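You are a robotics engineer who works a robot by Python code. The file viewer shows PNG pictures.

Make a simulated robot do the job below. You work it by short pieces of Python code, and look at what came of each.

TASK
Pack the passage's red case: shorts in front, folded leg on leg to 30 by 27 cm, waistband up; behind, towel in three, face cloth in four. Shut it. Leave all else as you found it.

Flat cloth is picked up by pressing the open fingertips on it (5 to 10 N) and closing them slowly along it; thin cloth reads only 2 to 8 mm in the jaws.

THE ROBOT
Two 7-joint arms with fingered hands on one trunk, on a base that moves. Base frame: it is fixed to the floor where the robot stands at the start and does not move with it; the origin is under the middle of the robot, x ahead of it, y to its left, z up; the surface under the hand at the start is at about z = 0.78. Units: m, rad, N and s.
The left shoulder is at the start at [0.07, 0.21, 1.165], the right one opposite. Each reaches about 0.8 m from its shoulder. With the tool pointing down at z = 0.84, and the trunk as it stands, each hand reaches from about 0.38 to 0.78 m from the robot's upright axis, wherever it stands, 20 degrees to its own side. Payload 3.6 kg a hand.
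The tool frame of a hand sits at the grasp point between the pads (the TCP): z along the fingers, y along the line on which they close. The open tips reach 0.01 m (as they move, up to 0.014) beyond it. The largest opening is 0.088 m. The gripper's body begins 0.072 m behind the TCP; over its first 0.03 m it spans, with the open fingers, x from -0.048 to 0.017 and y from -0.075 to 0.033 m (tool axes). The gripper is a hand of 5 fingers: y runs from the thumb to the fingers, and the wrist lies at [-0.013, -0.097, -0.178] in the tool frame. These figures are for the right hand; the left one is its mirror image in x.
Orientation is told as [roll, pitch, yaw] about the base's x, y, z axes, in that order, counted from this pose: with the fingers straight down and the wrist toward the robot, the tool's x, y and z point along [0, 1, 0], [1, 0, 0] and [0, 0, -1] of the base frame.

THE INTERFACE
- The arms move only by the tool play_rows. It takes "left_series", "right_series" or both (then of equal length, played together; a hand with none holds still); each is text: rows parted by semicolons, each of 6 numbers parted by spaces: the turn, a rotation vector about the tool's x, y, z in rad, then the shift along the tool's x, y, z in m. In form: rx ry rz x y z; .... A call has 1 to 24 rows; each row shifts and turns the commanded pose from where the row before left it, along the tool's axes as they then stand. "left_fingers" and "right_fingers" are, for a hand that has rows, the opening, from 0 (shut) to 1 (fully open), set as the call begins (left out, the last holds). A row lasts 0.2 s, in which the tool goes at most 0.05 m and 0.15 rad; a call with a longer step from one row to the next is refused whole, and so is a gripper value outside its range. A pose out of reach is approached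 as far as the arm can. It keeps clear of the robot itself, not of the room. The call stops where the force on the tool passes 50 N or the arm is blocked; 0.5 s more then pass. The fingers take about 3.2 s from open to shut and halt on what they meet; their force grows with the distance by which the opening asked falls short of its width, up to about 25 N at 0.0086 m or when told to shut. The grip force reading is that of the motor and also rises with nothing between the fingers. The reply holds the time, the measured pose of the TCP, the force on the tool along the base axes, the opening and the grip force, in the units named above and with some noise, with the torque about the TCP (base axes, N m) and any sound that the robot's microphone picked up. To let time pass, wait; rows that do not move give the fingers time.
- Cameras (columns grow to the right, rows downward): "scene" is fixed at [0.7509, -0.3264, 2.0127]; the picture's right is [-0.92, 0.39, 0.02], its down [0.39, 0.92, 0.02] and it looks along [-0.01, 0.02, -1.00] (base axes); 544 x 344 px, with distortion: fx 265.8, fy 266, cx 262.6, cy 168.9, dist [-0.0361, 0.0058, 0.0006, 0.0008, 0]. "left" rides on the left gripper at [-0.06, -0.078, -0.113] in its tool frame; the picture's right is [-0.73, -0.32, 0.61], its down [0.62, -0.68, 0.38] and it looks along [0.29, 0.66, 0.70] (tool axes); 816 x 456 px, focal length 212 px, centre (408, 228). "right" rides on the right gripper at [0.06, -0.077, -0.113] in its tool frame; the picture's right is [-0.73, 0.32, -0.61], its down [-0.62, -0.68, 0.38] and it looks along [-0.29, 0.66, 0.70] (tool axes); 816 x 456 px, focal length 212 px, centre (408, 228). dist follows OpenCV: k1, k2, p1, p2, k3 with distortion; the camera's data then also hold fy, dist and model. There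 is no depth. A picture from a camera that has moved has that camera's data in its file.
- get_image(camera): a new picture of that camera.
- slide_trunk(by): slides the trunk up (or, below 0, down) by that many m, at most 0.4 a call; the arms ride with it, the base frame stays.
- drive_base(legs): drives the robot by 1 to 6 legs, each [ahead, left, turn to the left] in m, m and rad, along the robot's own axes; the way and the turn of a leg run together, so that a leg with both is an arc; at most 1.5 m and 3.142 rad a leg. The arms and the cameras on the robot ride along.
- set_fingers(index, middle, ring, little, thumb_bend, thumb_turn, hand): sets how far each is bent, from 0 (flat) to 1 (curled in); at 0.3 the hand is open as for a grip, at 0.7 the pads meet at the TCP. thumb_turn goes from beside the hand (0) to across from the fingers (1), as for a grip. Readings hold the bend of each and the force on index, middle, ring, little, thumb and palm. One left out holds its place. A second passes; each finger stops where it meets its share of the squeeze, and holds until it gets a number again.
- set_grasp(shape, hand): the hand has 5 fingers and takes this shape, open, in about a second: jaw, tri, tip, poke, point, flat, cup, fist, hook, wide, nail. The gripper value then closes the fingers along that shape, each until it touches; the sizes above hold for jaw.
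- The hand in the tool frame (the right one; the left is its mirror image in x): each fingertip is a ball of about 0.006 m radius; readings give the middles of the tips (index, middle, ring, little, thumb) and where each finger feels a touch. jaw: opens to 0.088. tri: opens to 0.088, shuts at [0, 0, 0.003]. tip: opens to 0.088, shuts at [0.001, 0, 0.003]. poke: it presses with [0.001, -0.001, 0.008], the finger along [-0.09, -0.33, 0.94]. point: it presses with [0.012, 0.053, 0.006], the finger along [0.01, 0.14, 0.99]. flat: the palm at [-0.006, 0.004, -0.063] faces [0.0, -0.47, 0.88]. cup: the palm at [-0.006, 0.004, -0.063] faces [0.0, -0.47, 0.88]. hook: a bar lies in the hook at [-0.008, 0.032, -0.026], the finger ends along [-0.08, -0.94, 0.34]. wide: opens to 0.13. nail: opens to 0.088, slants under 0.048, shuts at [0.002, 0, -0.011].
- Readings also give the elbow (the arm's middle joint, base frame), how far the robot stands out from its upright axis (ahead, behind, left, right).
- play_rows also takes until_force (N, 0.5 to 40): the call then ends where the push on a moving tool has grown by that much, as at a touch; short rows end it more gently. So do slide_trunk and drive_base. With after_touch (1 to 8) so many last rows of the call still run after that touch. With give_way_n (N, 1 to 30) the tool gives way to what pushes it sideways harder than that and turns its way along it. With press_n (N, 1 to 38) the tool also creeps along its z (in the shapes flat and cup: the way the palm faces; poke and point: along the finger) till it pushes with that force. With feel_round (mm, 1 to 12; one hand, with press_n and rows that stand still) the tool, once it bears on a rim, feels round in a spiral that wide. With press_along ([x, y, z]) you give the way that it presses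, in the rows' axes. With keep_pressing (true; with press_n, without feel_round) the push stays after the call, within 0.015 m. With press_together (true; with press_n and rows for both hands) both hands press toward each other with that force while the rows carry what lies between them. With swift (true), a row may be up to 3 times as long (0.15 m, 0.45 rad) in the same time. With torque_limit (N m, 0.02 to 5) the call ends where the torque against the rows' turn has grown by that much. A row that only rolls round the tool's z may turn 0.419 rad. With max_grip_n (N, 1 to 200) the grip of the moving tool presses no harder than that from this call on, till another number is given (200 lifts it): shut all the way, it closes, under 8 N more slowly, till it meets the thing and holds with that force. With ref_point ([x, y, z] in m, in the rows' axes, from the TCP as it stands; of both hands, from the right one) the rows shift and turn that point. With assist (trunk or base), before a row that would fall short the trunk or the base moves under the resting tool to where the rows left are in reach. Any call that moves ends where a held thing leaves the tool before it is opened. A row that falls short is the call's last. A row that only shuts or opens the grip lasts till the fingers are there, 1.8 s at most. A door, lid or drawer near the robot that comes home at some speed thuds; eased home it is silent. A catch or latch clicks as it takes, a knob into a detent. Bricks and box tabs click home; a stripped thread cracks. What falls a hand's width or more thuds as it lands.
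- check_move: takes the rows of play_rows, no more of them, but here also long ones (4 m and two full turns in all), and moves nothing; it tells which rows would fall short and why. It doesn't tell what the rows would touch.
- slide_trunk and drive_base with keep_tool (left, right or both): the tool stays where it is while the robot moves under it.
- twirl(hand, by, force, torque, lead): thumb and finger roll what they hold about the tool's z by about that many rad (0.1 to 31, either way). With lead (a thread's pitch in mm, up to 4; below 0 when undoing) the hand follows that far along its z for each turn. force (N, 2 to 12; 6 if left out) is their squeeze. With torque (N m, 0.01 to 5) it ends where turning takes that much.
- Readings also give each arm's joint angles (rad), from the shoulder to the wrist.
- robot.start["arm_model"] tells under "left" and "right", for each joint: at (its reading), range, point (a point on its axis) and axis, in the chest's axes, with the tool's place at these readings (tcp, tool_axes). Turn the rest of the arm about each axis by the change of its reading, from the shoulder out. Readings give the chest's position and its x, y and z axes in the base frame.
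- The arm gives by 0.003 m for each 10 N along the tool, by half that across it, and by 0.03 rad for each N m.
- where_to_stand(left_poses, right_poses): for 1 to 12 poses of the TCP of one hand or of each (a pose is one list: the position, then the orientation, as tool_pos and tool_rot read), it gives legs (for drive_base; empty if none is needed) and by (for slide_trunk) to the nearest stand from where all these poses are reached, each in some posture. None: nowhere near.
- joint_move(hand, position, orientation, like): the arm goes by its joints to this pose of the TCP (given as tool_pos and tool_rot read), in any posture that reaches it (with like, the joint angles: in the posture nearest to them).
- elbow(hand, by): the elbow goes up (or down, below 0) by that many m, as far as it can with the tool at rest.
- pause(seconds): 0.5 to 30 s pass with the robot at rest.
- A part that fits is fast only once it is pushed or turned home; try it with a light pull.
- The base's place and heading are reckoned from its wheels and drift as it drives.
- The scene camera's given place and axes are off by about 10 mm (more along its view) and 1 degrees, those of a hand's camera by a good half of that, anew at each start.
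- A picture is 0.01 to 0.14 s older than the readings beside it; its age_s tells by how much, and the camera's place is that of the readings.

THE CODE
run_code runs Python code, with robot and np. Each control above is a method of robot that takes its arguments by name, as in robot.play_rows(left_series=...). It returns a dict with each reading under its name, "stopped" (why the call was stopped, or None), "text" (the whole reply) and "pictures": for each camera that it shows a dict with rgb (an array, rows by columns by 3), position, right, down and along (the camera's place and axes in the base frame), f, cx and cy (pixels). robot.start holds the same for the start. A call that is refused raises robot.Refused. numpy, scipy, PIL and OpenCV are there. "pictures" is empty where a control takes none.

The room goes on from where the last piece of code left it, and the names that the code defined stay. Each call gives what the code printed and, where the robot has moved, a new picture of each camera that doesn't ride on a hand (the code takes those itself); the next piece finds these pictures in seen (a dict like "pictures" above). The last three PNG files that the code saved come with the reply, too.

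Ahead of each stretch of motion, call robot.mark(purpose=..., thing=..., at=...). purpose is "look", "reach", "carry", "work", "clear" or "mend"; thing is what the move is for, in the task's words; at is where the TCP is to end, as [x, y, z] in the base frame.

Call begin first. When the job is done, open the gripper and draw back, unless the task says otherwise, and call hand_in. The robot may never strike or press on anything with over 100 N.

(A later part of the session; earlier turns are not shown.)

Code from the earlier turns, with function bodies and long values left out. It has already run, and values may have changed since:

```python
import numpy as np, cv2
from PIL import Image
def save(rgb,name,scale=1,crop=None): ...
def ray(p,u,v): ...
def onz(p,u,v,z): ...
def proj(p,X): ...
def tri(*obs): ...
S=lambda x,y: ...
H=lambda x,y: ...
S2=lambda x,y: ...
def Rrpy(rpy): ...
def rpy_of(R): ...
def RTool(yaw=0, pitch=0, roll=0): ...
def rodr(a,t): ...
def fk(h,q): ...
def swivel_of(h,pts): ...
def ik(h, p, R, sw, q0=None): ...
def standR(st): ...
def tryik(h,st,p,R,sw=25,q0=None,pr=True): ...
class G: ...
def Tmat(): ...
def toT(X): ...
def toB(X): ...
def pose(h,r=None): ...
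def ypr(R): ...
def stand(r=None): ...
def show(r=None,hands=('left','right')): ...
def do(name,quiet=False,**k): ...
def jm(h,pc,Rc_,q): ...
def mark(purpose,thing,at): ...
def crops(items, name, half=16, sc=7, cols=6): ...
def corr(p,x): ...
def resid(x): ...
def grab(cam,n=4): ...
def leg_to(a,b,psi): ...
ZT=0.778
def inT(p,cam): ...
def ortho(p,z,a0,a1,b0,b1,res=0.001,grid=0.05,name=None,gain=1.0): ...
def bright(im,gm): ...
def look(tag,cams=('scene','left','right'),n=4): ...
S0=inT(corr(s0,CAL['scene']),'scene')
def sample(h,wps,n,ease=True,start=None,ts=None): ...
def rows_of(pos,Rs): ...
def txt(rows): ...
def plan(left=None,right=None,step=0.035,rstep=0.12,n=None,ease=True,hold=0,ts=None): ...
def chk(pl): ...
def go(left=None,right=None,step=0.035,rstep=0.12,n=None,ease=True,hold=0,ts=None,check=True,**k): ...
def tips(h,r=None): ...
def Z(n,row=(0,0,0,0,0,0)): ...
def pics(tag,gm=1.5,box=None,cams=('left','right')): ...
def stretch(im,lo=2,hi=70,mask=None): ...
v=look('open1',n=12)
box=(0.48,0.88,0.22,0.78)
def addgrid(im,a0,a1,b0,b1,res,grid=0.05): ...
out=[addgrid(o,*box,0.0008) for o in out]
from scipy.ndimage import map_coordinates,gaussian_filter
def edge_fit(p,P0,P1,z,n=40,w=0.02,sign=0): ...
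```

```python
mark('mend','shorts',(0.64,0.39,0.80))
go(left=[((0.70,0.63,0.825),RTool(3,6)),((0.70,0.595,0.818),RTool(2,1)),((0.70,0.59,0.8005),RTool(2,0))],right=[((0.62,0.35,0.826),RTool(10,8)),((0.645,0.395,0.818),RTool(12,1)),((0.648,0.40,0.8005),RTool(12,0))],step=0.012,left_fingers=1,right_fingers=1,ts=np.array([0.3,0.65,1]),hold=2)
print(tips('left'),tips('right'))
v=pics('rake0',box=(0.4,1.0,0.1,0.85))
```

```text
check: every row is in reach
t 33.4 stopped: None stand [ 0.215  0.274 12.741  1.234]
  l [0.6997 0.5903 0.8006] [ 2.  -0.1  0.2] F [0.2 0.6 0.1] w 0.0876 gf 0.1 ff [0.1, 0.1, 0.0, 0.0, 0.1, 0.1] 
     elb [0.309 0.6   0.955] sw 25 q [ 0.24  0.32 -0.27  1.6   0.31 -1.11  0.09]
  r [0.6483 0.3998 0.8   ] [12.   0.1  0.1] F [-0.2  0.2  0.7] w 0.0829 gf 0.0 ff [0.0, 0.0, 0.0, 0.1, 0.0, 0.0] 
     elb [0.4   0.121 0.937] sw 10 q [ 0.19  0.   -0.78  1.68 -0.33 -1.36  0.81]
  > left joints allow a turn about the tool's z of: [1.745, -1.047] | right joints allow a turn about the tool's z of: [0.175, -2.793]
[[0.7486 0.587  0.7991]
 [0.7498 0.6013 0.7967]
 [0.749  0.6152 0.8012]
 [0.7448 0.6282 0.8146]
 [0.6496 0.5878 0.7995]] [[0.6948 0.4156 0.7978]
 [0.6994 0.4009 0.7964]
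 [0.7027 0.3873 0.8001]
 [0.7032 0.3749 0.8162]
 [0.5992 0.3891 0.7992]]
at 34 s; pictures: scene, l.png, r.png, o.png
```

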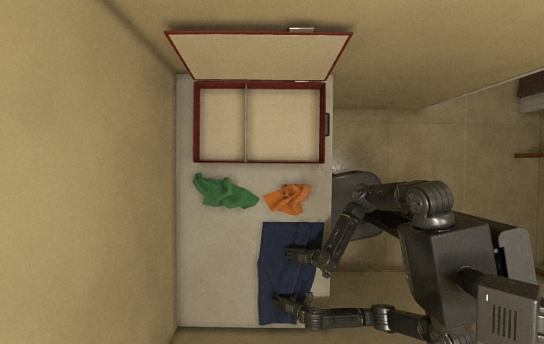

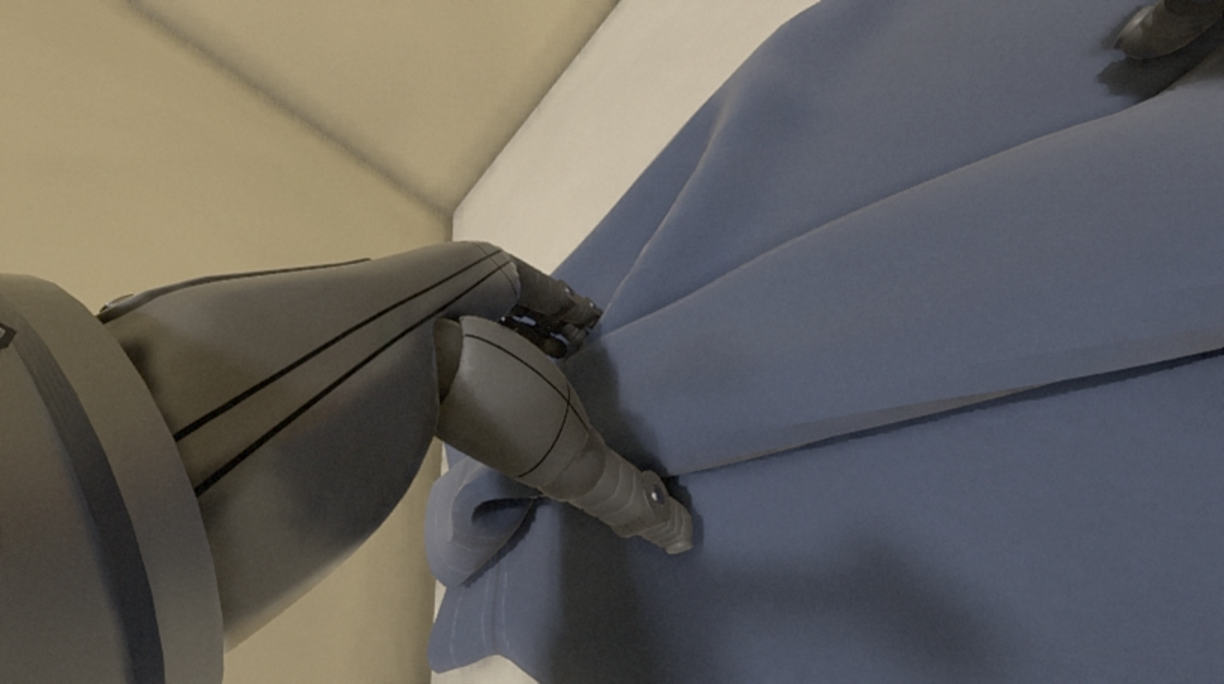

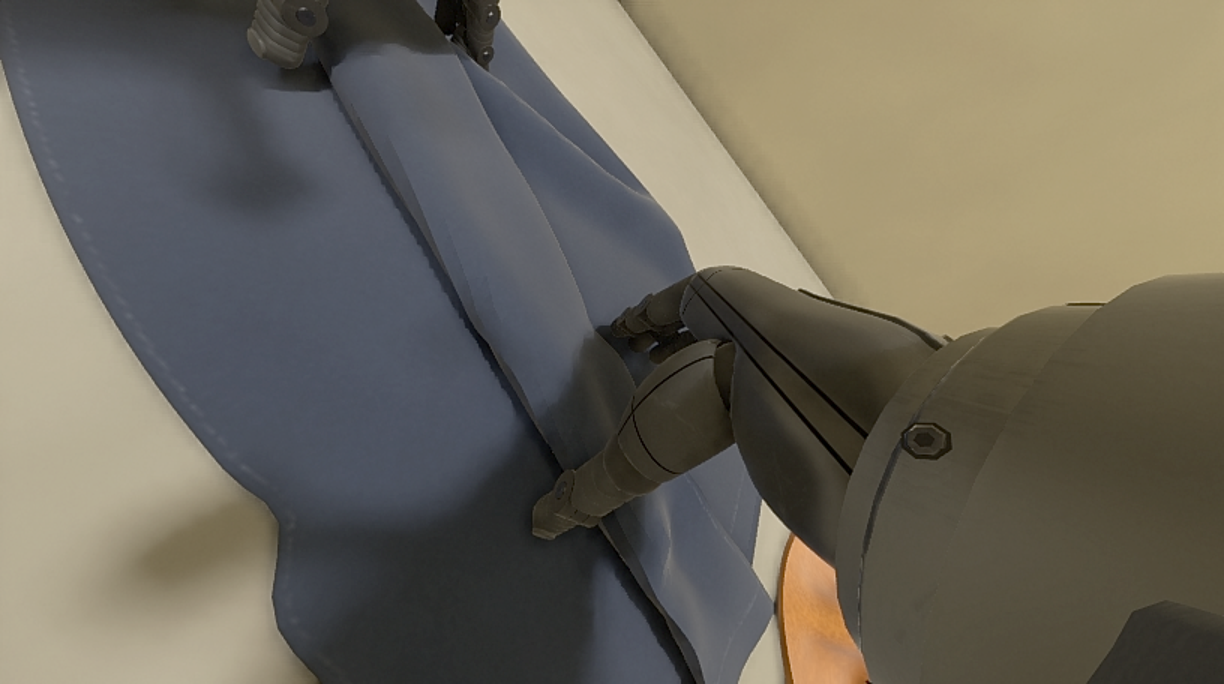

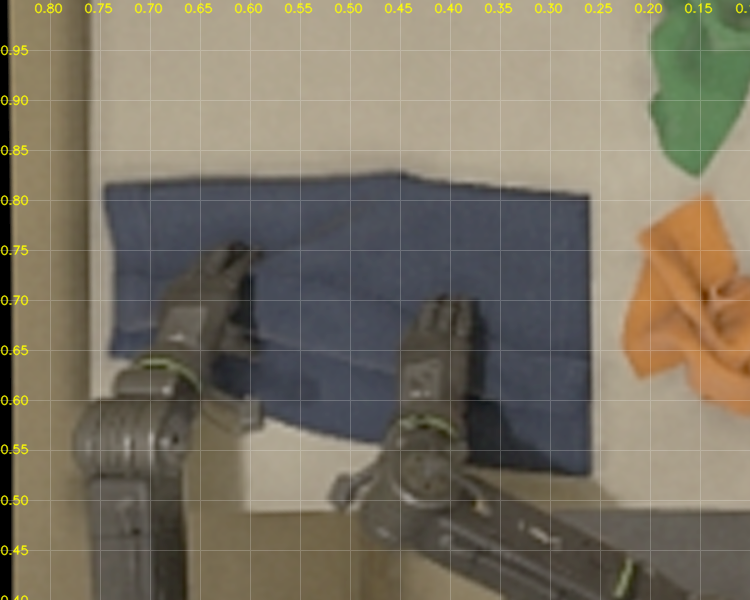

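```python
do('play_rows',quiet=True,right_series='0 0 0 0 0 0.003',left_series='0 0 0 0 0 0')
st=stand()
do('drive_base',legs=[leg_to(st[0]-0.07,st[1]+0.012,st[2])],until_force=6)
v=pics('rake1',box=(0.4,1.0,0.1,0.85))
```

```text
t 37.9 stopped: None stand [ 0.145  0.286 12.741  1.234]
  l [0.6294 0.6025 0.8008] [ 2.  -0.   0.2] F [ 0.4 -0.1  0.2] w 0.0865 gf 0.1 ff [0.0, 0.0, 0.1, 0.0, 0.1, 0.0] 
     elb [0.238 0.613 0.955] sw 25 q [ 0.24  0.32 -0.26  1.6   0.31 -1.1   0.09]
  r [0.5777 0.4118 0.7976] [12.   0.1  0.1] F [ 0.1 -0.3  0. ] w 0.0829 gf 0.0 ff [0.0, 0.0, 0.0, 0.1, 0.0, 0.0] 
     elb [0.329 0.132 0.937] sw 10 q [ 0.19  0.   -0.78  1.67 -0.33 -1.35  0.81]
at 38 s; pictures: scene, l.png, r.png, o.png
```

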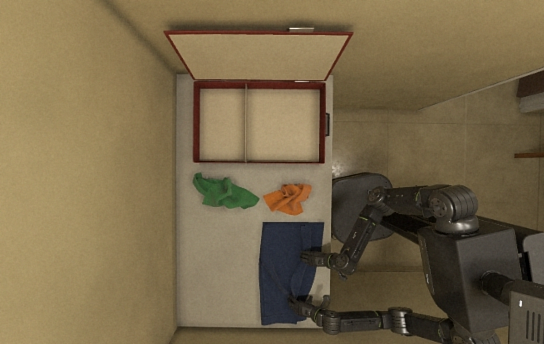

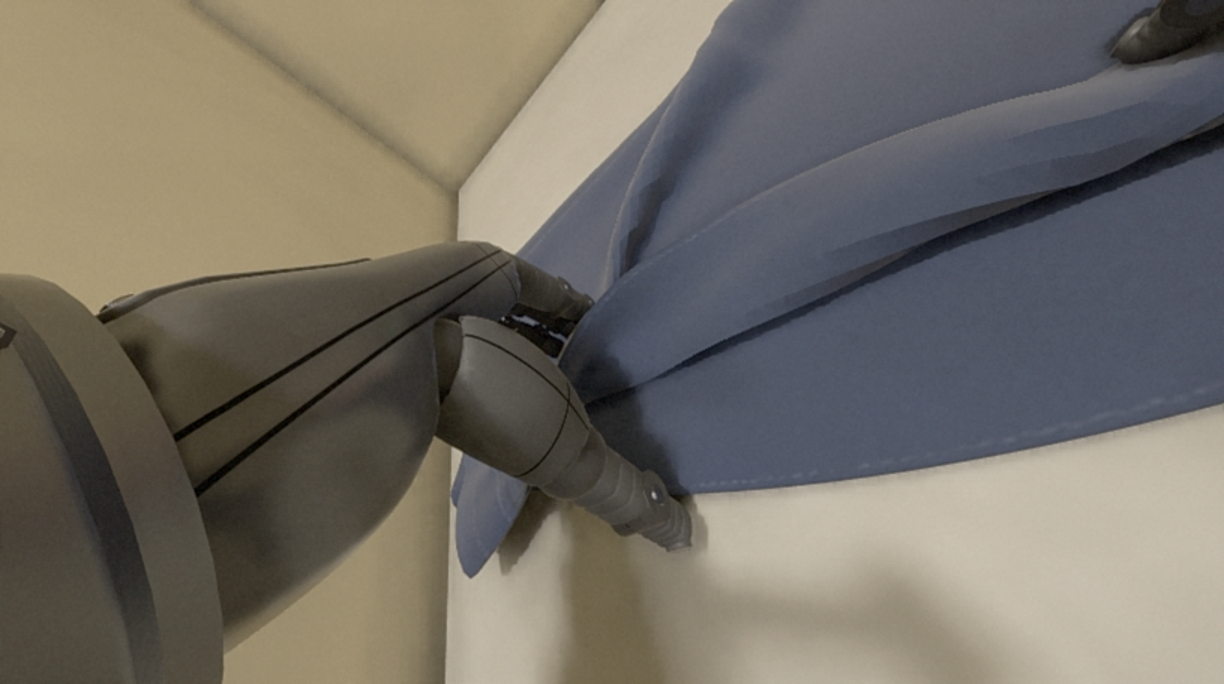

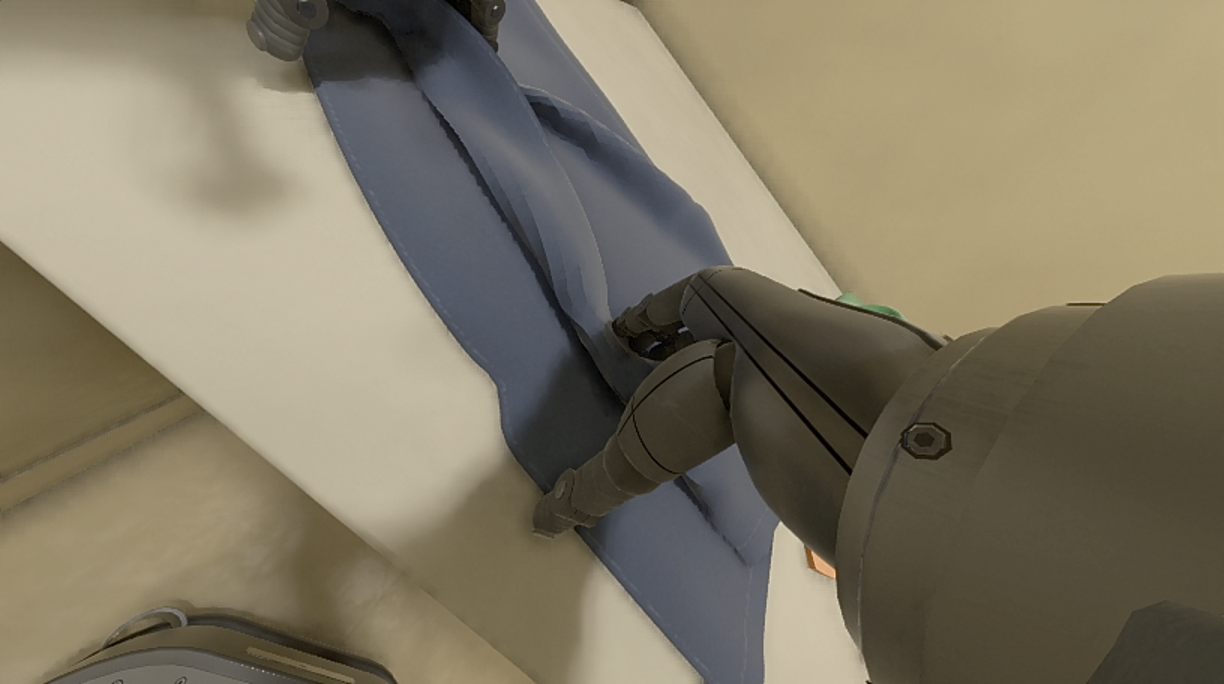

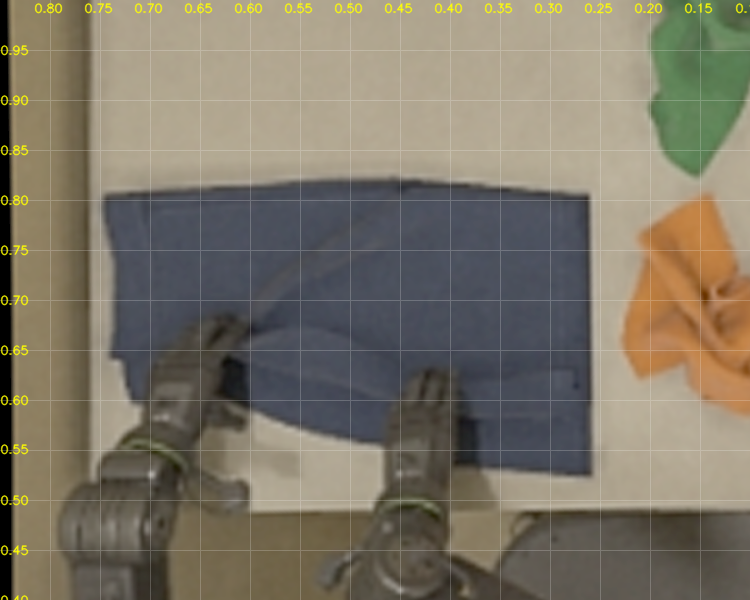

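```python
do('play_rows',quiet=True,left_series=Z(2,(0,0,0,0,0,-0.005)))
st=stand()
do('drive_base',legs=[leg_to(st[0]-0.065,st[1]-0.005,st[2])],until_force=6)
v=pics('rake2',box=(0.4,1.0,0.1,0.85))
```

```text
t 42.0 stopped: None stand [ 0.081  0.282 12.759  1.234]
  l [0.5655 0.5983 0.8102] [ 2.  -0.1  0.2] F [ 0.1  0.4 -0.5] w 0.0865 gf 0.0 ff [0.0, 0.0, 0.0, 0.0, 0.1, 0.0] 
     elb [0.176 0.61  0.956] sw 25 q [ 0.24  0.32 -0.26  1.63  0.31 -1.14  0.09]
  r [0.514  0.4076 0.7973] [12.   0.1  0.1] F [-0.8  0.   0.6] w 0.0825 gf 0.0 ff [0.0, 0.0, 0.0, 0.0, 0.0, 0.1] 
     elb [0.265 0.128 0.937] sw 9 q [ 0.19  0.   -0.78  1.67 -0.33 -1.35  0.81]
at 42 s; pictures: scene, l.png, r.png, o.png
```

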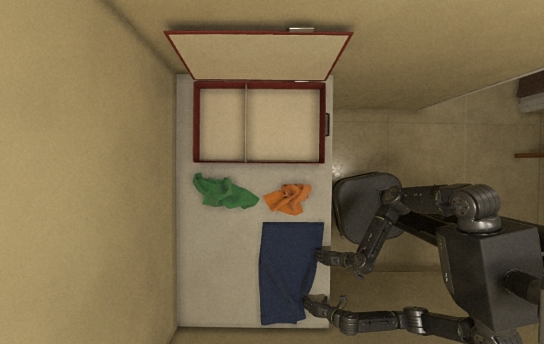

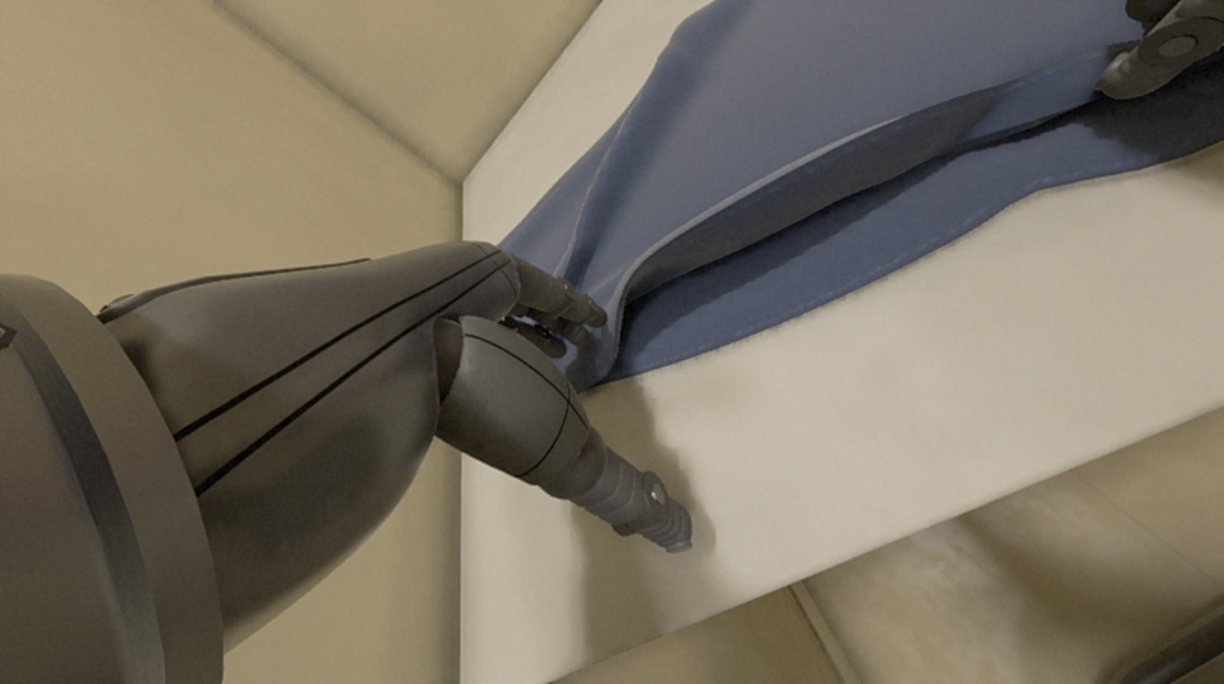

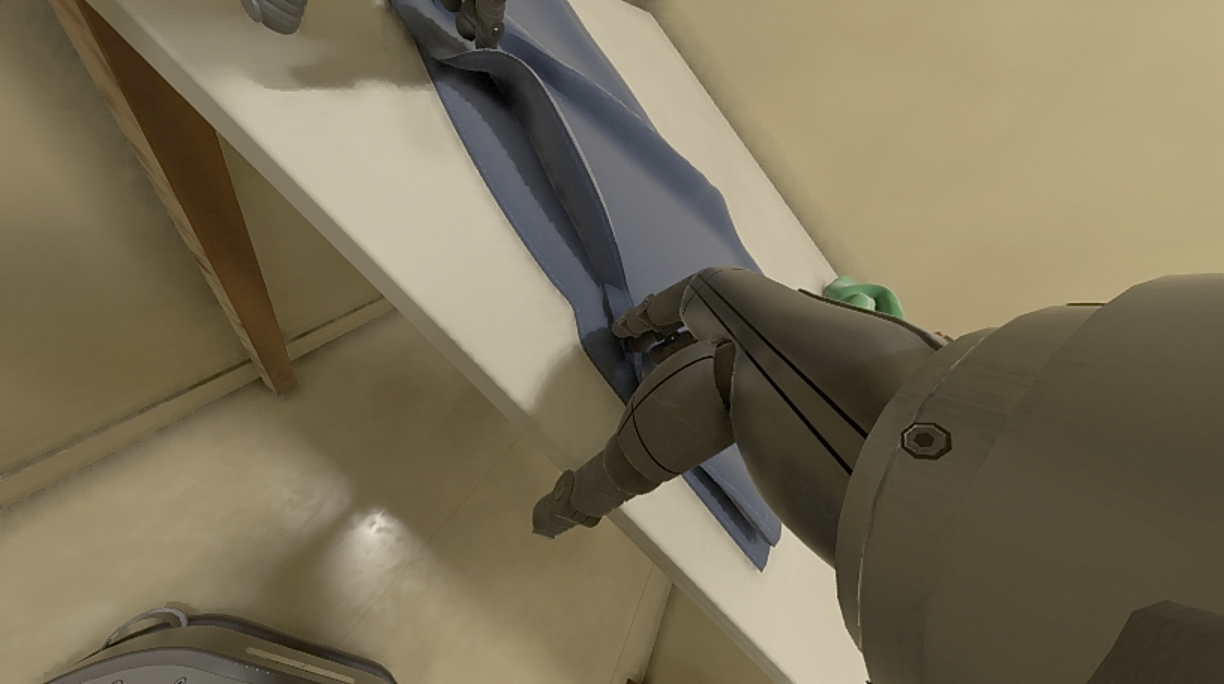

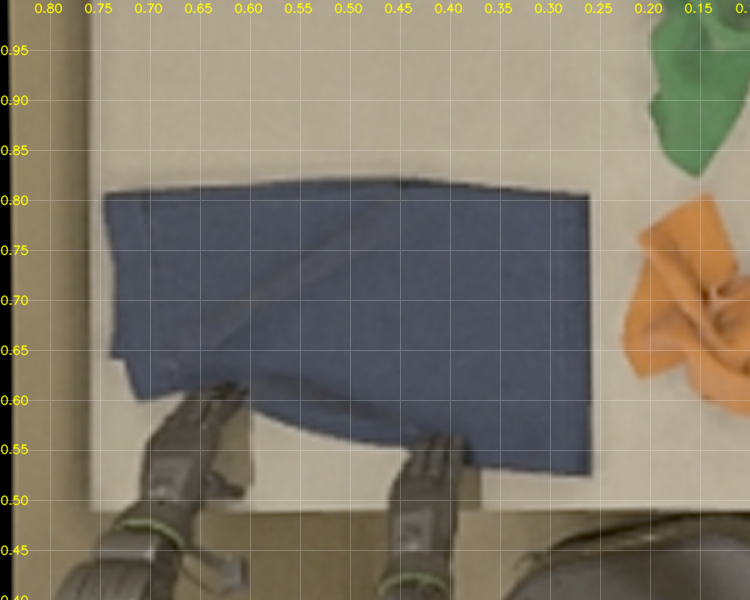

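```python
print(tri((v['left'],*H(634,270)),(v['right'],*H(500,52))))
print(tri((v['left'],*H(810,160)),(v['right'],*H(583,165))))
print(tips('left'),tips('right'))
for st in [(0.33,0.14,45,1.28),(0.36,0.08,50,1.28),(0.30,0.12,40,1.28)]:
    print(st)
    ql,_,_=tryik('left',st,(0.61,0.513,0.793),RTool(90),20);qr,_,_=tryik('right',st,(0.78,0.513,0.793),RTool(90),30)
    s2=st[:3]+(1.40,)
    tryik('left',s2,(0.61,0.513,0.95),RTool(90,10),20,ql);tryik('right',s2,(0.78,0.513,0.95),RTool(90,10),30,qr)
```

```text
(array([0.5891, 0.5624, 0.8284]), [0.005, 0.005])
(array([0.5784, 0.496 , 0.8278]), [0.0014, 0.0014])
[[0.6159 0.594  0.8079]
 [0.6156 0.6093 0.8063]
 [0.6148 0.6232 0.8108]
 [0.6107 0.6362 0.8242]
 [0.5154 0.5958 0.8091]] [[0.5624 0.4236 0.7953]
 [0.5633 0.409  0.7938]
 [0.5684 0.3952 0.7974]
 [0.569  0.3828 0.8135]
 [0.465  0.397  0.7965]]
(0.33, 0.14, 45, 1.28)
l [0.61  0.513 0.793] err 0.001 sw -12 elb [0.32 0.32 0.99] wr [0.6  0.42 0.97] q [ 0.09 -0.21 -0.42  1.44 -0.77 -1.39  1.26]
r [0.78  0.513 0.793] err 0.000 sw 30 elb [0.68 0.16 1.04] wr [0.79 0.42 0.97] q [ 0.59  0.14 -0.62  0.97  0.73 -0.84 -0.5 ]
l [0.61  0.513 0.95 ] err 0.001 sw -16 elb [0.32 0.3  1.11] wr [0.6  0.39 1.11] q [ 0.03 -0.26 -0.45  1.52 -1.   -1.39  1.27]
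r [0.78  0.513 0.95 ] err 0.000 sw 30 elb [0.68 0.12 1.15] wr [0.79 0.39 1.11] q [ 0.49  0.22 -0.57  1.2   0.8  -0.78 -0.52]
(0.36, 0.08, 50, 1.28)
l [0.61  0.513 0.793] err 0.001 sw 4 elb [0.32 0.31 0.99] wr [0.6  0.42 0.97] q [ 0.21 -0.06 -0.51  1.4  -0.56 -1.39  1.26]
r [0.78  0.513 0.793] err 0.000 sw 30 elb [0.7  0.15 1.05] wr [0.79 0.42 0.97] q [ 0.66  0.08 -0.65  0.84  0.69 -0.77 -0.4 ]
l [0.61  0.513 0.95 ] err 0.001 sw -2 elb [0.32 0.29 1.1 ] wr [0.6  0.39 1.11] q [ 0.13 -0.11 -0.51  1.51 -0.8  -1.39  1.24]
r [0.78  0.513 0.95 ] err 0.000 sw 30 elb [0.71 0.11 1.15] wr [0.79 0.39 1.11] q [ 0.55  0.17 -0.61  1.11  0.72 -0.72 -0.39]
(0.3, 0.12, 40, 1.28)
l [0.61  0.513 0.793] err 0.001 sw -9 elb [0.32 0.32 0.99] wr [0.6  0.42 0.97] q [ 0.17 -0.19 -0.34  1.37 -0.73 -1.39  1.28]
r [0.78  0.513 0.793] err 0.000 sw 30 elb [0.64 0.21 1.12] wr [0.79 0.42 0.97] q [ 0.93 -0.14 -0.66  0.21  1.07 -0.64 -0.96]
l [0.61  0.513 0.95 ] err 0.001 sw -14 elb [0.32 0.3  1.11] wr [0.6  0.39 1.11] q [ 0.11 -0.25 -0.35  1.46 -0.97 -1.39  1.28]
r [0.78  0.513 0.95 ] err 0.000 sw 30 elb [0.65 0.14 1.18] wr [0.79 0.39 1.11] q [ 0.7   0.07 -0.64  0.82  0.97 -0.71 -0.74]
at 42 s; pictures: none, as the robot has not moved
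```

```python
def pair(mid,yaw,half,z):
    d=np.array([-np.sin(np.radians(yaw)),np.cos(np.radians(yaw))])*half
    return (*(np.array(mid)+d),z),(*(np.array(mid)-d),z)
for st in [(0.36,0.08,58,1.30),(0.38,0.04,65,1.28)]:
    print(st)
    pl,pr=pair((0.695,0.513),90,0.085,0.793)
    ql,_,_=tryik('left',st,pl,RTool(90),20);qr,_,_=tryik('right',st,pr,RTool(90),30)
    s2=st[:3]+(1.40,)
    for z,yaw,pt,mid in ((1.0,90,15,(0.695,0.513)),(1.125,90,35,(0.695,0.513)),(1.125,70,30,(0.695,0.52))):
        pl,pr=pair(mid,yaw,0.085,z)
        tryik('left',s2,pl,RTool(yaw,pt),20,ql);tryik('right',s2,pr,RTool(yaw,pt),30,qr)
for st in [(0.30,0.13,-25,1.40),(0.24,0.12,-20,1.33)]:
    print(st)
    for z,pt,a in ((1.125,35,0.83),(1.0,25,0.82),(0.82,10,0.645)):
        pl,pr=pair((a,-0.185),0,0.085,z)
        tryik('left',st,pl,RTool(0,pt),20,ql);tryik('right',st,pr,RTool(0,pt),30,qr)
```

```text
(0.36, 0.08, 58, 1.3)
l [0.61  0.513 0.793] err 0.000 sw 20 elb [0.32 0.35 1.03] wr [0.6  0.42 0.97] q [ 0.4  -0.04 -0.85  1.17 -0.37 -1.36  1.45]
r [0.78  0.513 0.793] err 0.000 sw 30 elb [0.71 0.15 1.05] wr [0.79 0.42 0.97] q [ 0.53  0.21 -0.52  0.97  0.65 -0.77 -0.38]
l [0.61  0.513 1.   ] err 0.001 sw -7 elb [0.33 0.26 1.11] wr [0.6  0.37 1.15] q [ 0.16 -0.24 -0.6   1.52 -0.93 -1.39  1.15]
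r [0.78  0.513 1.   ] err 0.000 sw 30 elb [0.72 0.09 1.14] wr [0.79 0.37 1.15] q [ 0.37  0.33 -0.41  1.47  0.67 -0.81 -0.29]
l [0.61  0.513 1.125] err 0.001 sw -10 elb [0.34 0.24 1.12] wr [0.6  0.33 1.21] q [ 0.11 -0.3  -0.68  1.74 -1.3  -1.39  1.03]
r [0.78  0.513 1.125] err 0.000 sw 30 elb [0.73 0.06 1.14] wr [0.79 0.33 1.22] q [ 0.29  0.41 -0.29  1.79  0.77 -0.7  -0.26]
l [0.615 0.549 1.125] err 0.000 sw 18 elb [0.28 0.35 1.12] wr [0.54 0.39 1.23] q [ 0.33  0.08 -0.78  1.9  -0.67 -1.39  0.93]
r [0.775 0.491 1.125] err 0.000 sw 30 elb [0.72 0.05 1.13] wr [0.73 0.32 1.23] q [ 0.25  0.4  -0.41  1.98  0.09 -0.91  0.42]
(0.38, 0.04, 65, 1.28)
l [0.61  0.513 0.793] err 0.000 sw 20 elb [0.33 0.31 1.02] wr [0.6  0.42 0.97] q [ 0.47 -0.1  -0.84  1.1  -0.34 -1.3   1.33]
r [0.78  0.513 0.793] err 0.000 sw 30 elb [0.73 0.14 1.03] wr [0.79 0.42 0.97] q [ 0.5   0.26 -0.46  1.07  0.58 -0.82 -0.25]
l [0.61  0.513 1.   ] err 0.000 sw 6 elb [0.33 0.26 1.12] wr [0.6  0.37 1.15] q [ 0.31 -0.16 -0.73  1.42 -0.75 -1.39  1.19]
r [0.78  0.513 1.   ] err 0.000 sw 30 elb [0.74 0.09 1.14] wr [0.79 0.37 1.15] q [ 0.35  0.35 -0.36  1.47  0.59 -0.8  -0.19]
l [0.61  0.513 1.125] err 0.000 sw -0 elb [0.34 0.23 1.12] wr [0.6  0.33 1.21] q [ 0.24 -0.23 -0.75  1.67 -1.13 -1.39  1.04]
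r [0.78  0.513 1.125] err 0.000 sw 30 elb [0.75 0.05 1.14] wr [0.79 0.33 1.22] q [ 0.26  0.42 -0.24  1.8   0.65 -0.69 -0.15]
l [0.615 0.549 1.125] err 0.000 sw 20 elb [0.28 0.32 1.13] wr [0.54 0.39 1.23] q [ 0.41  0.05 -0.78  1.79 -0.57 -1.28  0.89]
r [0.775 0.491 1.125] err 0.000 sw 30 elb [0.74 0.05 1.13] wr [0.73 0.32 1.23] q [ 0.24  0.41 -0.37  1.98  0.   -0.95  0.5 ]
(0.3, 0.13, -25, 1.4)
l [ 0.83  -0.1    1.125] err 0.000 sw 11 elb [0.55 0.18 1.13] wr [ 0.65 -0.09  1.22] q [ 0.41 -0.14 -0.73  1.56 -0.96 -1.39  1.1 ]
r [ 0.83  -0.27   1.125] err 0.000 sw 30 elb [ 0.37 -0.24  1.15] wr [ 0.65 -0.28  1.22] q [ 0.45  0.37 -0.36  1.58  0.64 -0.63 -0.14]
l [ 0.82 -0.1   1.  ] err 0.000 sw 20 elb [0.57 0.19 1.13] wr [ 0.66 -0.09  1.12] q [ 0.44 -0.07 -0.87  1.27 -0.76 -1.34  1.39]
r [ 0.82 -0.27  1.  ] err 0.000 sw 30 elb [ 0.37 -0.23  1.14] wr [ 0.66 -0.28  1.12] q [ 0.43  0.31 -0.41  1.28  0.71 -0.52 -0.31]
l [ 0.645 -0.1    0.82 ] err 0.000 sw 20 elb [0.5  0.17 1.12] wr [ 0.52 -0.09  0.98] q [ 0.32 -0.21 -1.22  0.82 -0.62 -1.27  1.88]
r [ 0.645 -0.27   0.82 ] err 0.000 sw 30 elb [ 0.28 -0.18  1.11] wr [ 0.52 -0.28  0.98] q [ 0.05  0.3  -0.21  1.2   0.89 -0.49 -0.76]
(0.24, 0.12, -20, 1.33)
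l [ 0.83  -0.1    1.125] err 0.000 sw 18 elb [0.54 0.16 1.11] wr [ 0.65 -0.09  1.22] q [ 0.65 -0.17 -0.71  1.46 -0.77 -1.39  0.99]
r [ 0.83  -0.27   1.125] err 0.000 sw 30 elb [ 0.37 -0.27  1.11] wr [ 0.65 -0.28  1.22] q [ 0.63  0.38 -0.35  1.54  0.57 -0.75 -0.01]
l [ 0.82 -0.1   1.  ] err 0.000 sw 20 elb [0.53 0.17 1.09] wr [ 0.66 -0.09  1.12] q [ 0.59 -0.13 -0.78  1.25 -0.66 -1.3   1.19]
r [ 0.82 -0.27  1.  ] err 0.000 sw 30 elb [ 0.37 -0.25  1.1 ] wr [ 0.66 -0.28  1.12] q [ 0.55  0.33 -0.38  1.32  0.6  -0.67 -0.13]
l [ 0.645 -0.1    0.82 ] err 0.000 sw 20 elb [0.46 0.19 1.05] wr [ 0.52 -0.09  0.98] q [ 0.36 -0.14 -1.11  1.11 -0.57 -1.33  1.58]
r [ 0.645 -0.27   0.82 ] err 0.000 sw 30 elb [ 0.24 -0.21  1.04] wr [ 0.52 -0.28  0.98] q [ 0.07  0.35 -0.19  1.43  0.62 -0.65 -0.36]
at 42 s; pictures: none, as the robot has not moved
```

```python
go(left=[((0.585,0.585,0.835),RTool(2,0)),((0.605,0.535,0.83),RTool(2,0)),((0.592,0.525,0.808),RTool(2,0)),((0.515,0.52,0.803),RTool(2,0))],
   right=[((0.51,0.40,0.83),RTool(14,5)),((0.57,0.34,0.855),RTool(24,6)),((0.63,0.29,0.86),RTool(32,6)),((0.693,0.271,0.86),RTool(40,6))],step=0.02,ts=np.array([0.18,0.42,0.6,1]),right_fingers=0.8)
v=pics('rake3',box=(0.4,1.0,0.1,0.85))
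```

```text
check: every row is in reach
t 48.3 stopped: None stand [ 0.081  0.281 12.759  1.234]
  l [0.5143 0.5193 0.8036] [ 2.  -0.1  0.2] F [ 0.5  0.2 -0.2] w 0.0865 gf 0.1 ff [0.0, 0.1, 0.0, 0.1, 0.0, 0.0] 
     elb [0.132 0.592 0.941] sw 23 q [ 0.09  0.3  -0.41  1.86  0.13 -1.19  0.3 ]
  r [0.6925 0.2701 0.8602] [40.   6.1 -0. ] F [-0.8  0.   0.5] w 0.0695 gf 0.0 ff [0.0, 0.0, 0.0, 0.1, 0.0, 0.1] 
     elb [0.378 0.01  1.001] sw 41 q [ 0.52  0.45 -0.57  1.51  0.63 -0.99  0.01]
  > left joints allow a turn about the tool's z of: [3.491, -0.698] | right joints allow a turn about the tool's z of: [1.047, -1.396]
at 48 s; pictures: scene, l.png, r.png, o.png
```

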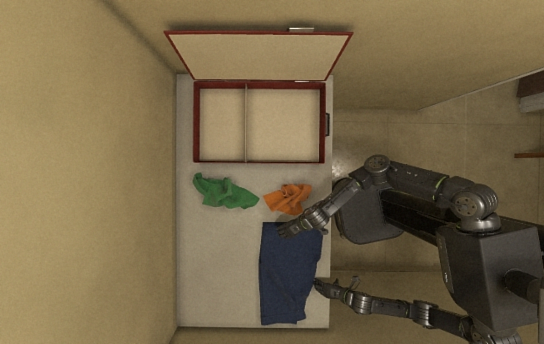

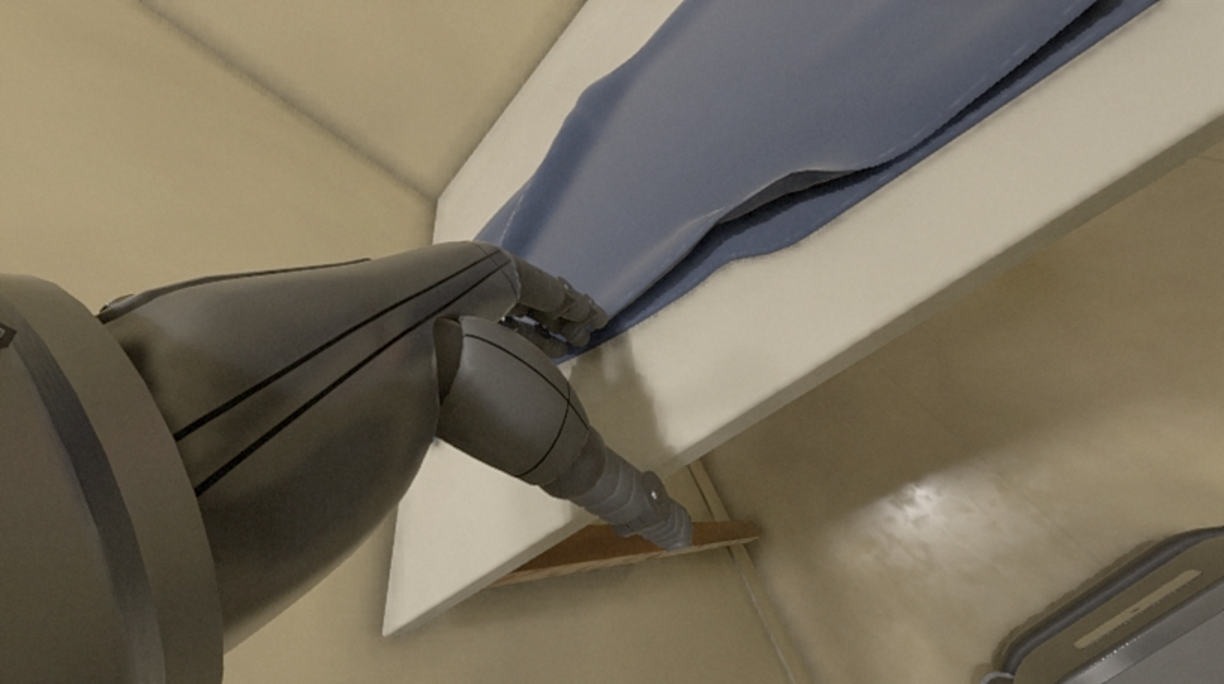

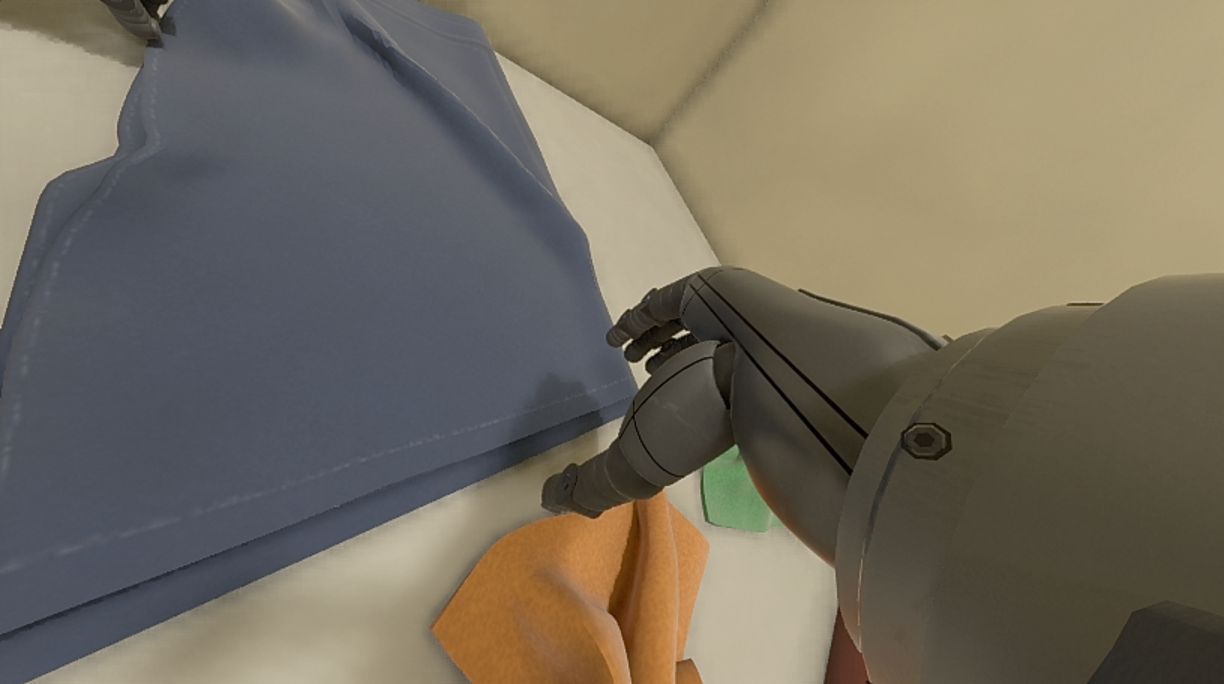

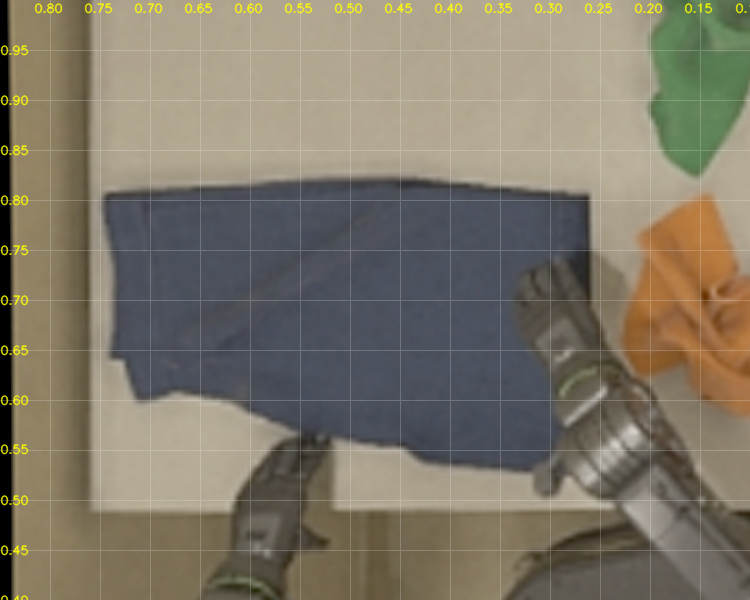

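```python
mark('work','shorts',(0.768,0.683,0.795))
go(left=[((0.53,0.525,0.835),RTool(4,3)),((0.68,0.63,0.845),RTool(13,2)),((0.733,0.663,0.825),RTool(16,0)),((0.735,0.665,0.802),RTool(16,0))],left_fingers=0.35,step=0.03,ts=np.array([0.18,0.55,0.8,1]))
do('play_rows',left_series=Z(5),press_n=3)
v=pics('smooth0',cams=('left',))
```

```text
check: left hand would fall short: row 20, 22, 24 (row 20: the arm is stretched; short by 0.006 m and 0.0 rad; the last pose is in reach with the trunk moved by -0.05 m; with assist the robot looks for a place from which the rows are in reach)
NOT RUN
t 49.7 stopped: None stand [ 0.081  0.281 12.759  1.234]
  l [0.5143 0.5195 0.7985] [ 2.  -0.1  0.2] F [-0.   0.3 -0.1] w 0.0865 gf 0.0 ff [0.0, 0.0, 0.0, 0.0, 0.1, 0.1] 
     elb [0.131 0.591 0.941] sw 23 q [ 0.08  0.3  -0.41  1.85  0.13 -1.17  0.3 ]
  r [0.6925 0.2711 0.8604] [40.   6.1 -0. ] F [-0.3 -0.4  0.2] w 0.0695 gf 0.0 ff [0.0, 0.0, 0.0, 0.0, 0.0, 0.1] 
     elb [0.378 0.011 1.001] sw 41 q [ 0.52  0.45 -0.57  1.51  0.63 -0.99  0.01]
  > left joints allow a turn about the tool's z of: [3.316, -0.698]
at 50 s; pictures: scene, l.png
```

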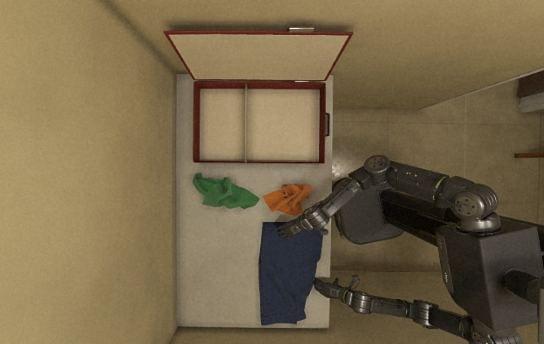

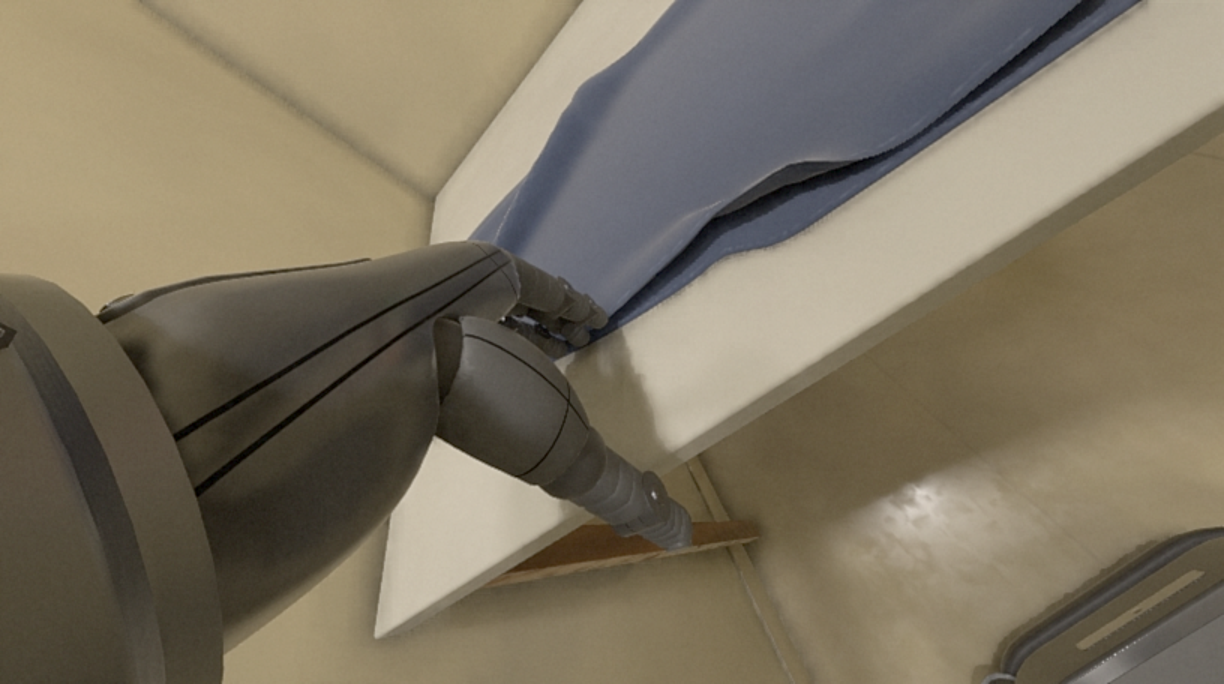

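```python
def go(left=None,right=None,step=0.035,rstep=0.12,n=None,ease=True,hold=0,ts=None,check=True,**k):
    pl=plan(left,right,step,rstep,n,ease,hold,ts)
    if check and not chk(pl): raise RuntimeError('not in reach')
    return do('play_rows',**pl,**k)
mark('reach','shorts',(0.735,0.665,0.80))
go(left=[((0.525,0.522,0.83),RTool(4,2)),((0.63,0.585,0.845),RTool(12,1))],left_fingers=0.35,step=0.03,ts=np.array([0.3,1]),quiet=True)
do('drive_base',legs=[leg_to(0.28,0.22,28)])
v=look('st2')
box=(0.45,0.95,0.2,0.8)
def trio(v,box,z=ZT+.004,res=0.001,gain=1.5,name='o.png',cams=('left','right','scene')):
    out=[ortho(v[c],z,*box,res=res,gain=gain) for c in cams]
    if len(out)==3: im=np.vstack([np.hstack(out[:2]),np.hstack([out[2],out[2]*0])])
    else: im=np.hstack(out)
    Image.fromarray(im).save(name)
trio(v,box)
```

```text
check: every row is in reach
t 54.4 stopped: None stand [ 0.28   0.221 28.008  1.234]
  l [0.7292 0.6579 0.8452] [27.4  1.1 -0.4] F [0.3 0.4 0.1] w 0.0315 gf 0.1 ff [0.0, 0.0, 0.1, 0.1, 0.1, 0.0] 
     elb [0.35  0.56  0.973] sw 21 q [ 0.44  0.22 -0.32  1.48  0.15 -1.19  0.31]
  r [0.8723 0.3719 0.8607] [55.2  6.1  0. ] F [-0.3 -0.5 -0.1] w 0.0695 gf 0.1 ff [0.0, 0.1, 0.0, 0.0, 0.0, 0.0] 
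     elb [0.637 0.038 1.001] sw 41 q [ 0.52  0.45 -0.57  1.52  0.63 -0.99  0.01]
at 54 s; pictures: scene, o.png
```

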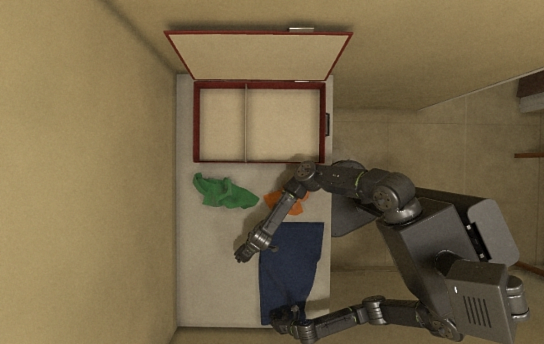

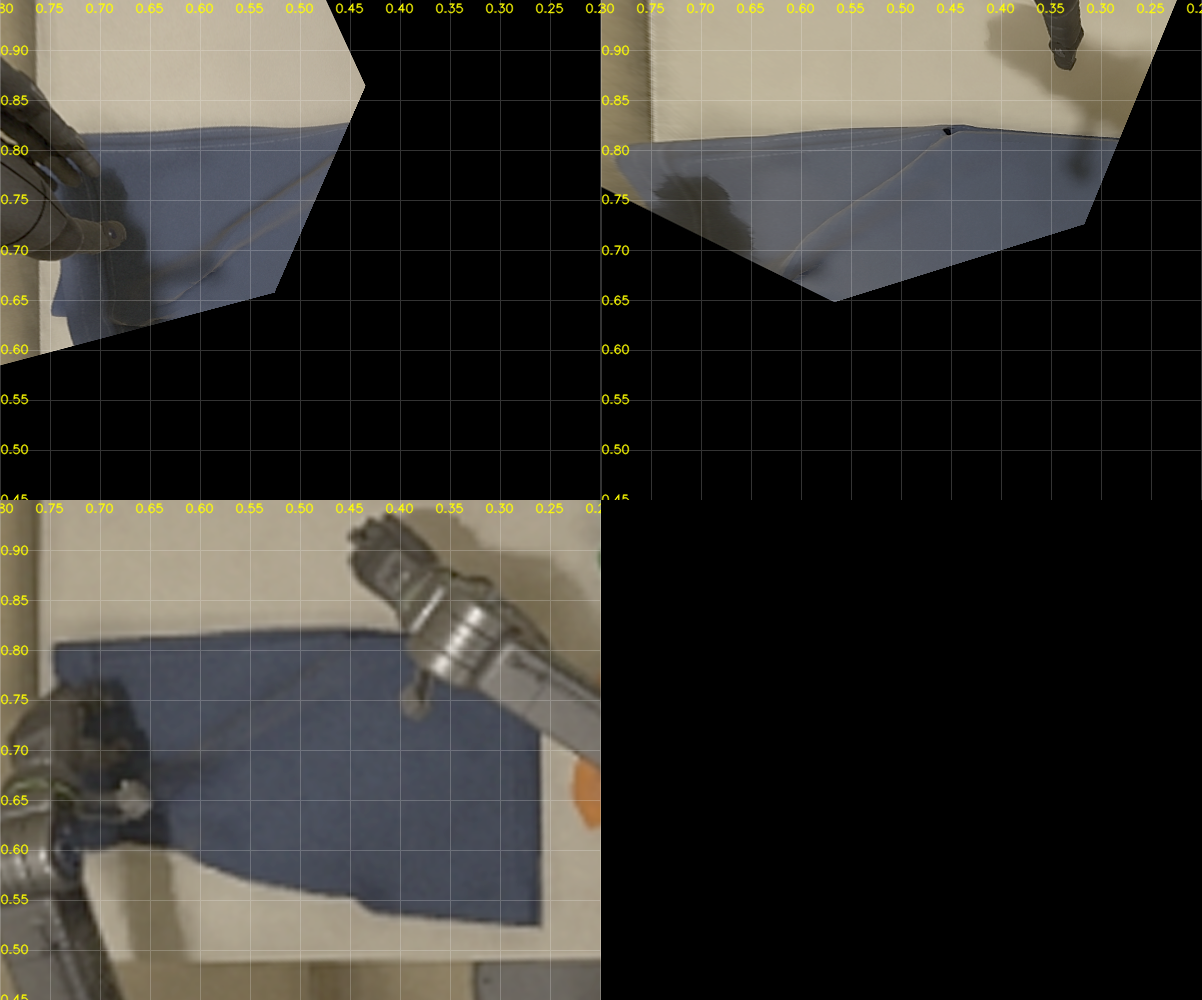

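```python
mark('work','shorts',(0.765,0.675,0.795))
go(left=[((0.733,0.655,0.80),RTool(27,0))],step=0.015,quiet=True)
do('play_rows',left_series=Z(7),press_n=3)
p,R=pose('left');d=R.T@np.array([0.03,0.02,0])/8
do('play_rows',left_series=Z(8,(0,0,0,*d)),press_n=3)
v=pics('smooth1',cams=('left','right'),box=(0.4,1.0,0.1,0.85))
```

```text
check: every row is in reach
t 57.6 stopped: None stand [ 0.28   0.221 28.014  1.234]
  l [0.7336 0.6548 0.794 ] [26.8  0.3  0. ] F [0.1 1.3 2.9] w 0.0317 gf 0.0 ff [0.1, 0.0, 0.0, 0.1, 0.0, 0.0] 
     elb [0.351 0.562 0.975] sw 25 q [ 0.46  0.22 -0.41  1.31  0.16 -1.03  0.35]
  r [0.8727 0.372  0.8604] [55.2  6.1  0. ] F [ 0.2 -0.6  0.1] w 0.0695 gf 0.0 ff [0.1, 0.0, 0.0, 0.0, 0.0, 0.0] 
     elb [0.638 0.038 1.001] sw 41 q [ 0.52  0.45 -0.57  1.51  0.63 -0.99  0.01]
  > left joints allow a turn about the tool's z of: [1.396, -1.222]
t 59.9 stopped: None stand [ 0.28   0.22  28.014  1.234]
  l [0.7637 0.6741 0.7944] [26.8  0.2 -0. ] F [-2.3 -0.9  2.5] w 0.0294 gf 0.0 ff [0.0, 0.0, 0.0, 0.0, 0.0, 0.0] 
     elb [0.387 0.566 0.995] sw 24 q [ 0.58  0.18 -0.41  1.09  0.18 -0.96  0.3 ]
  r [0.8726 0.3719 0.8606] [55.2  6.1  0. ] F [ 0.1 -0.3  0.1] w 0.0695 gf 0.2 ff [0.0, 0.0, 0.0, 0.1, 0.0, 0.0] 
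     elb [0.638 0.038 1.001] sw 41 q [ 0.52  0.45 -0.57  1.51  0.63 -0.99  0.01]
  > left joints allow a turn about the tool's z of: [1.047, -1.222]
at 60 s; pictures: scene, l.png, r.png, o.png
```

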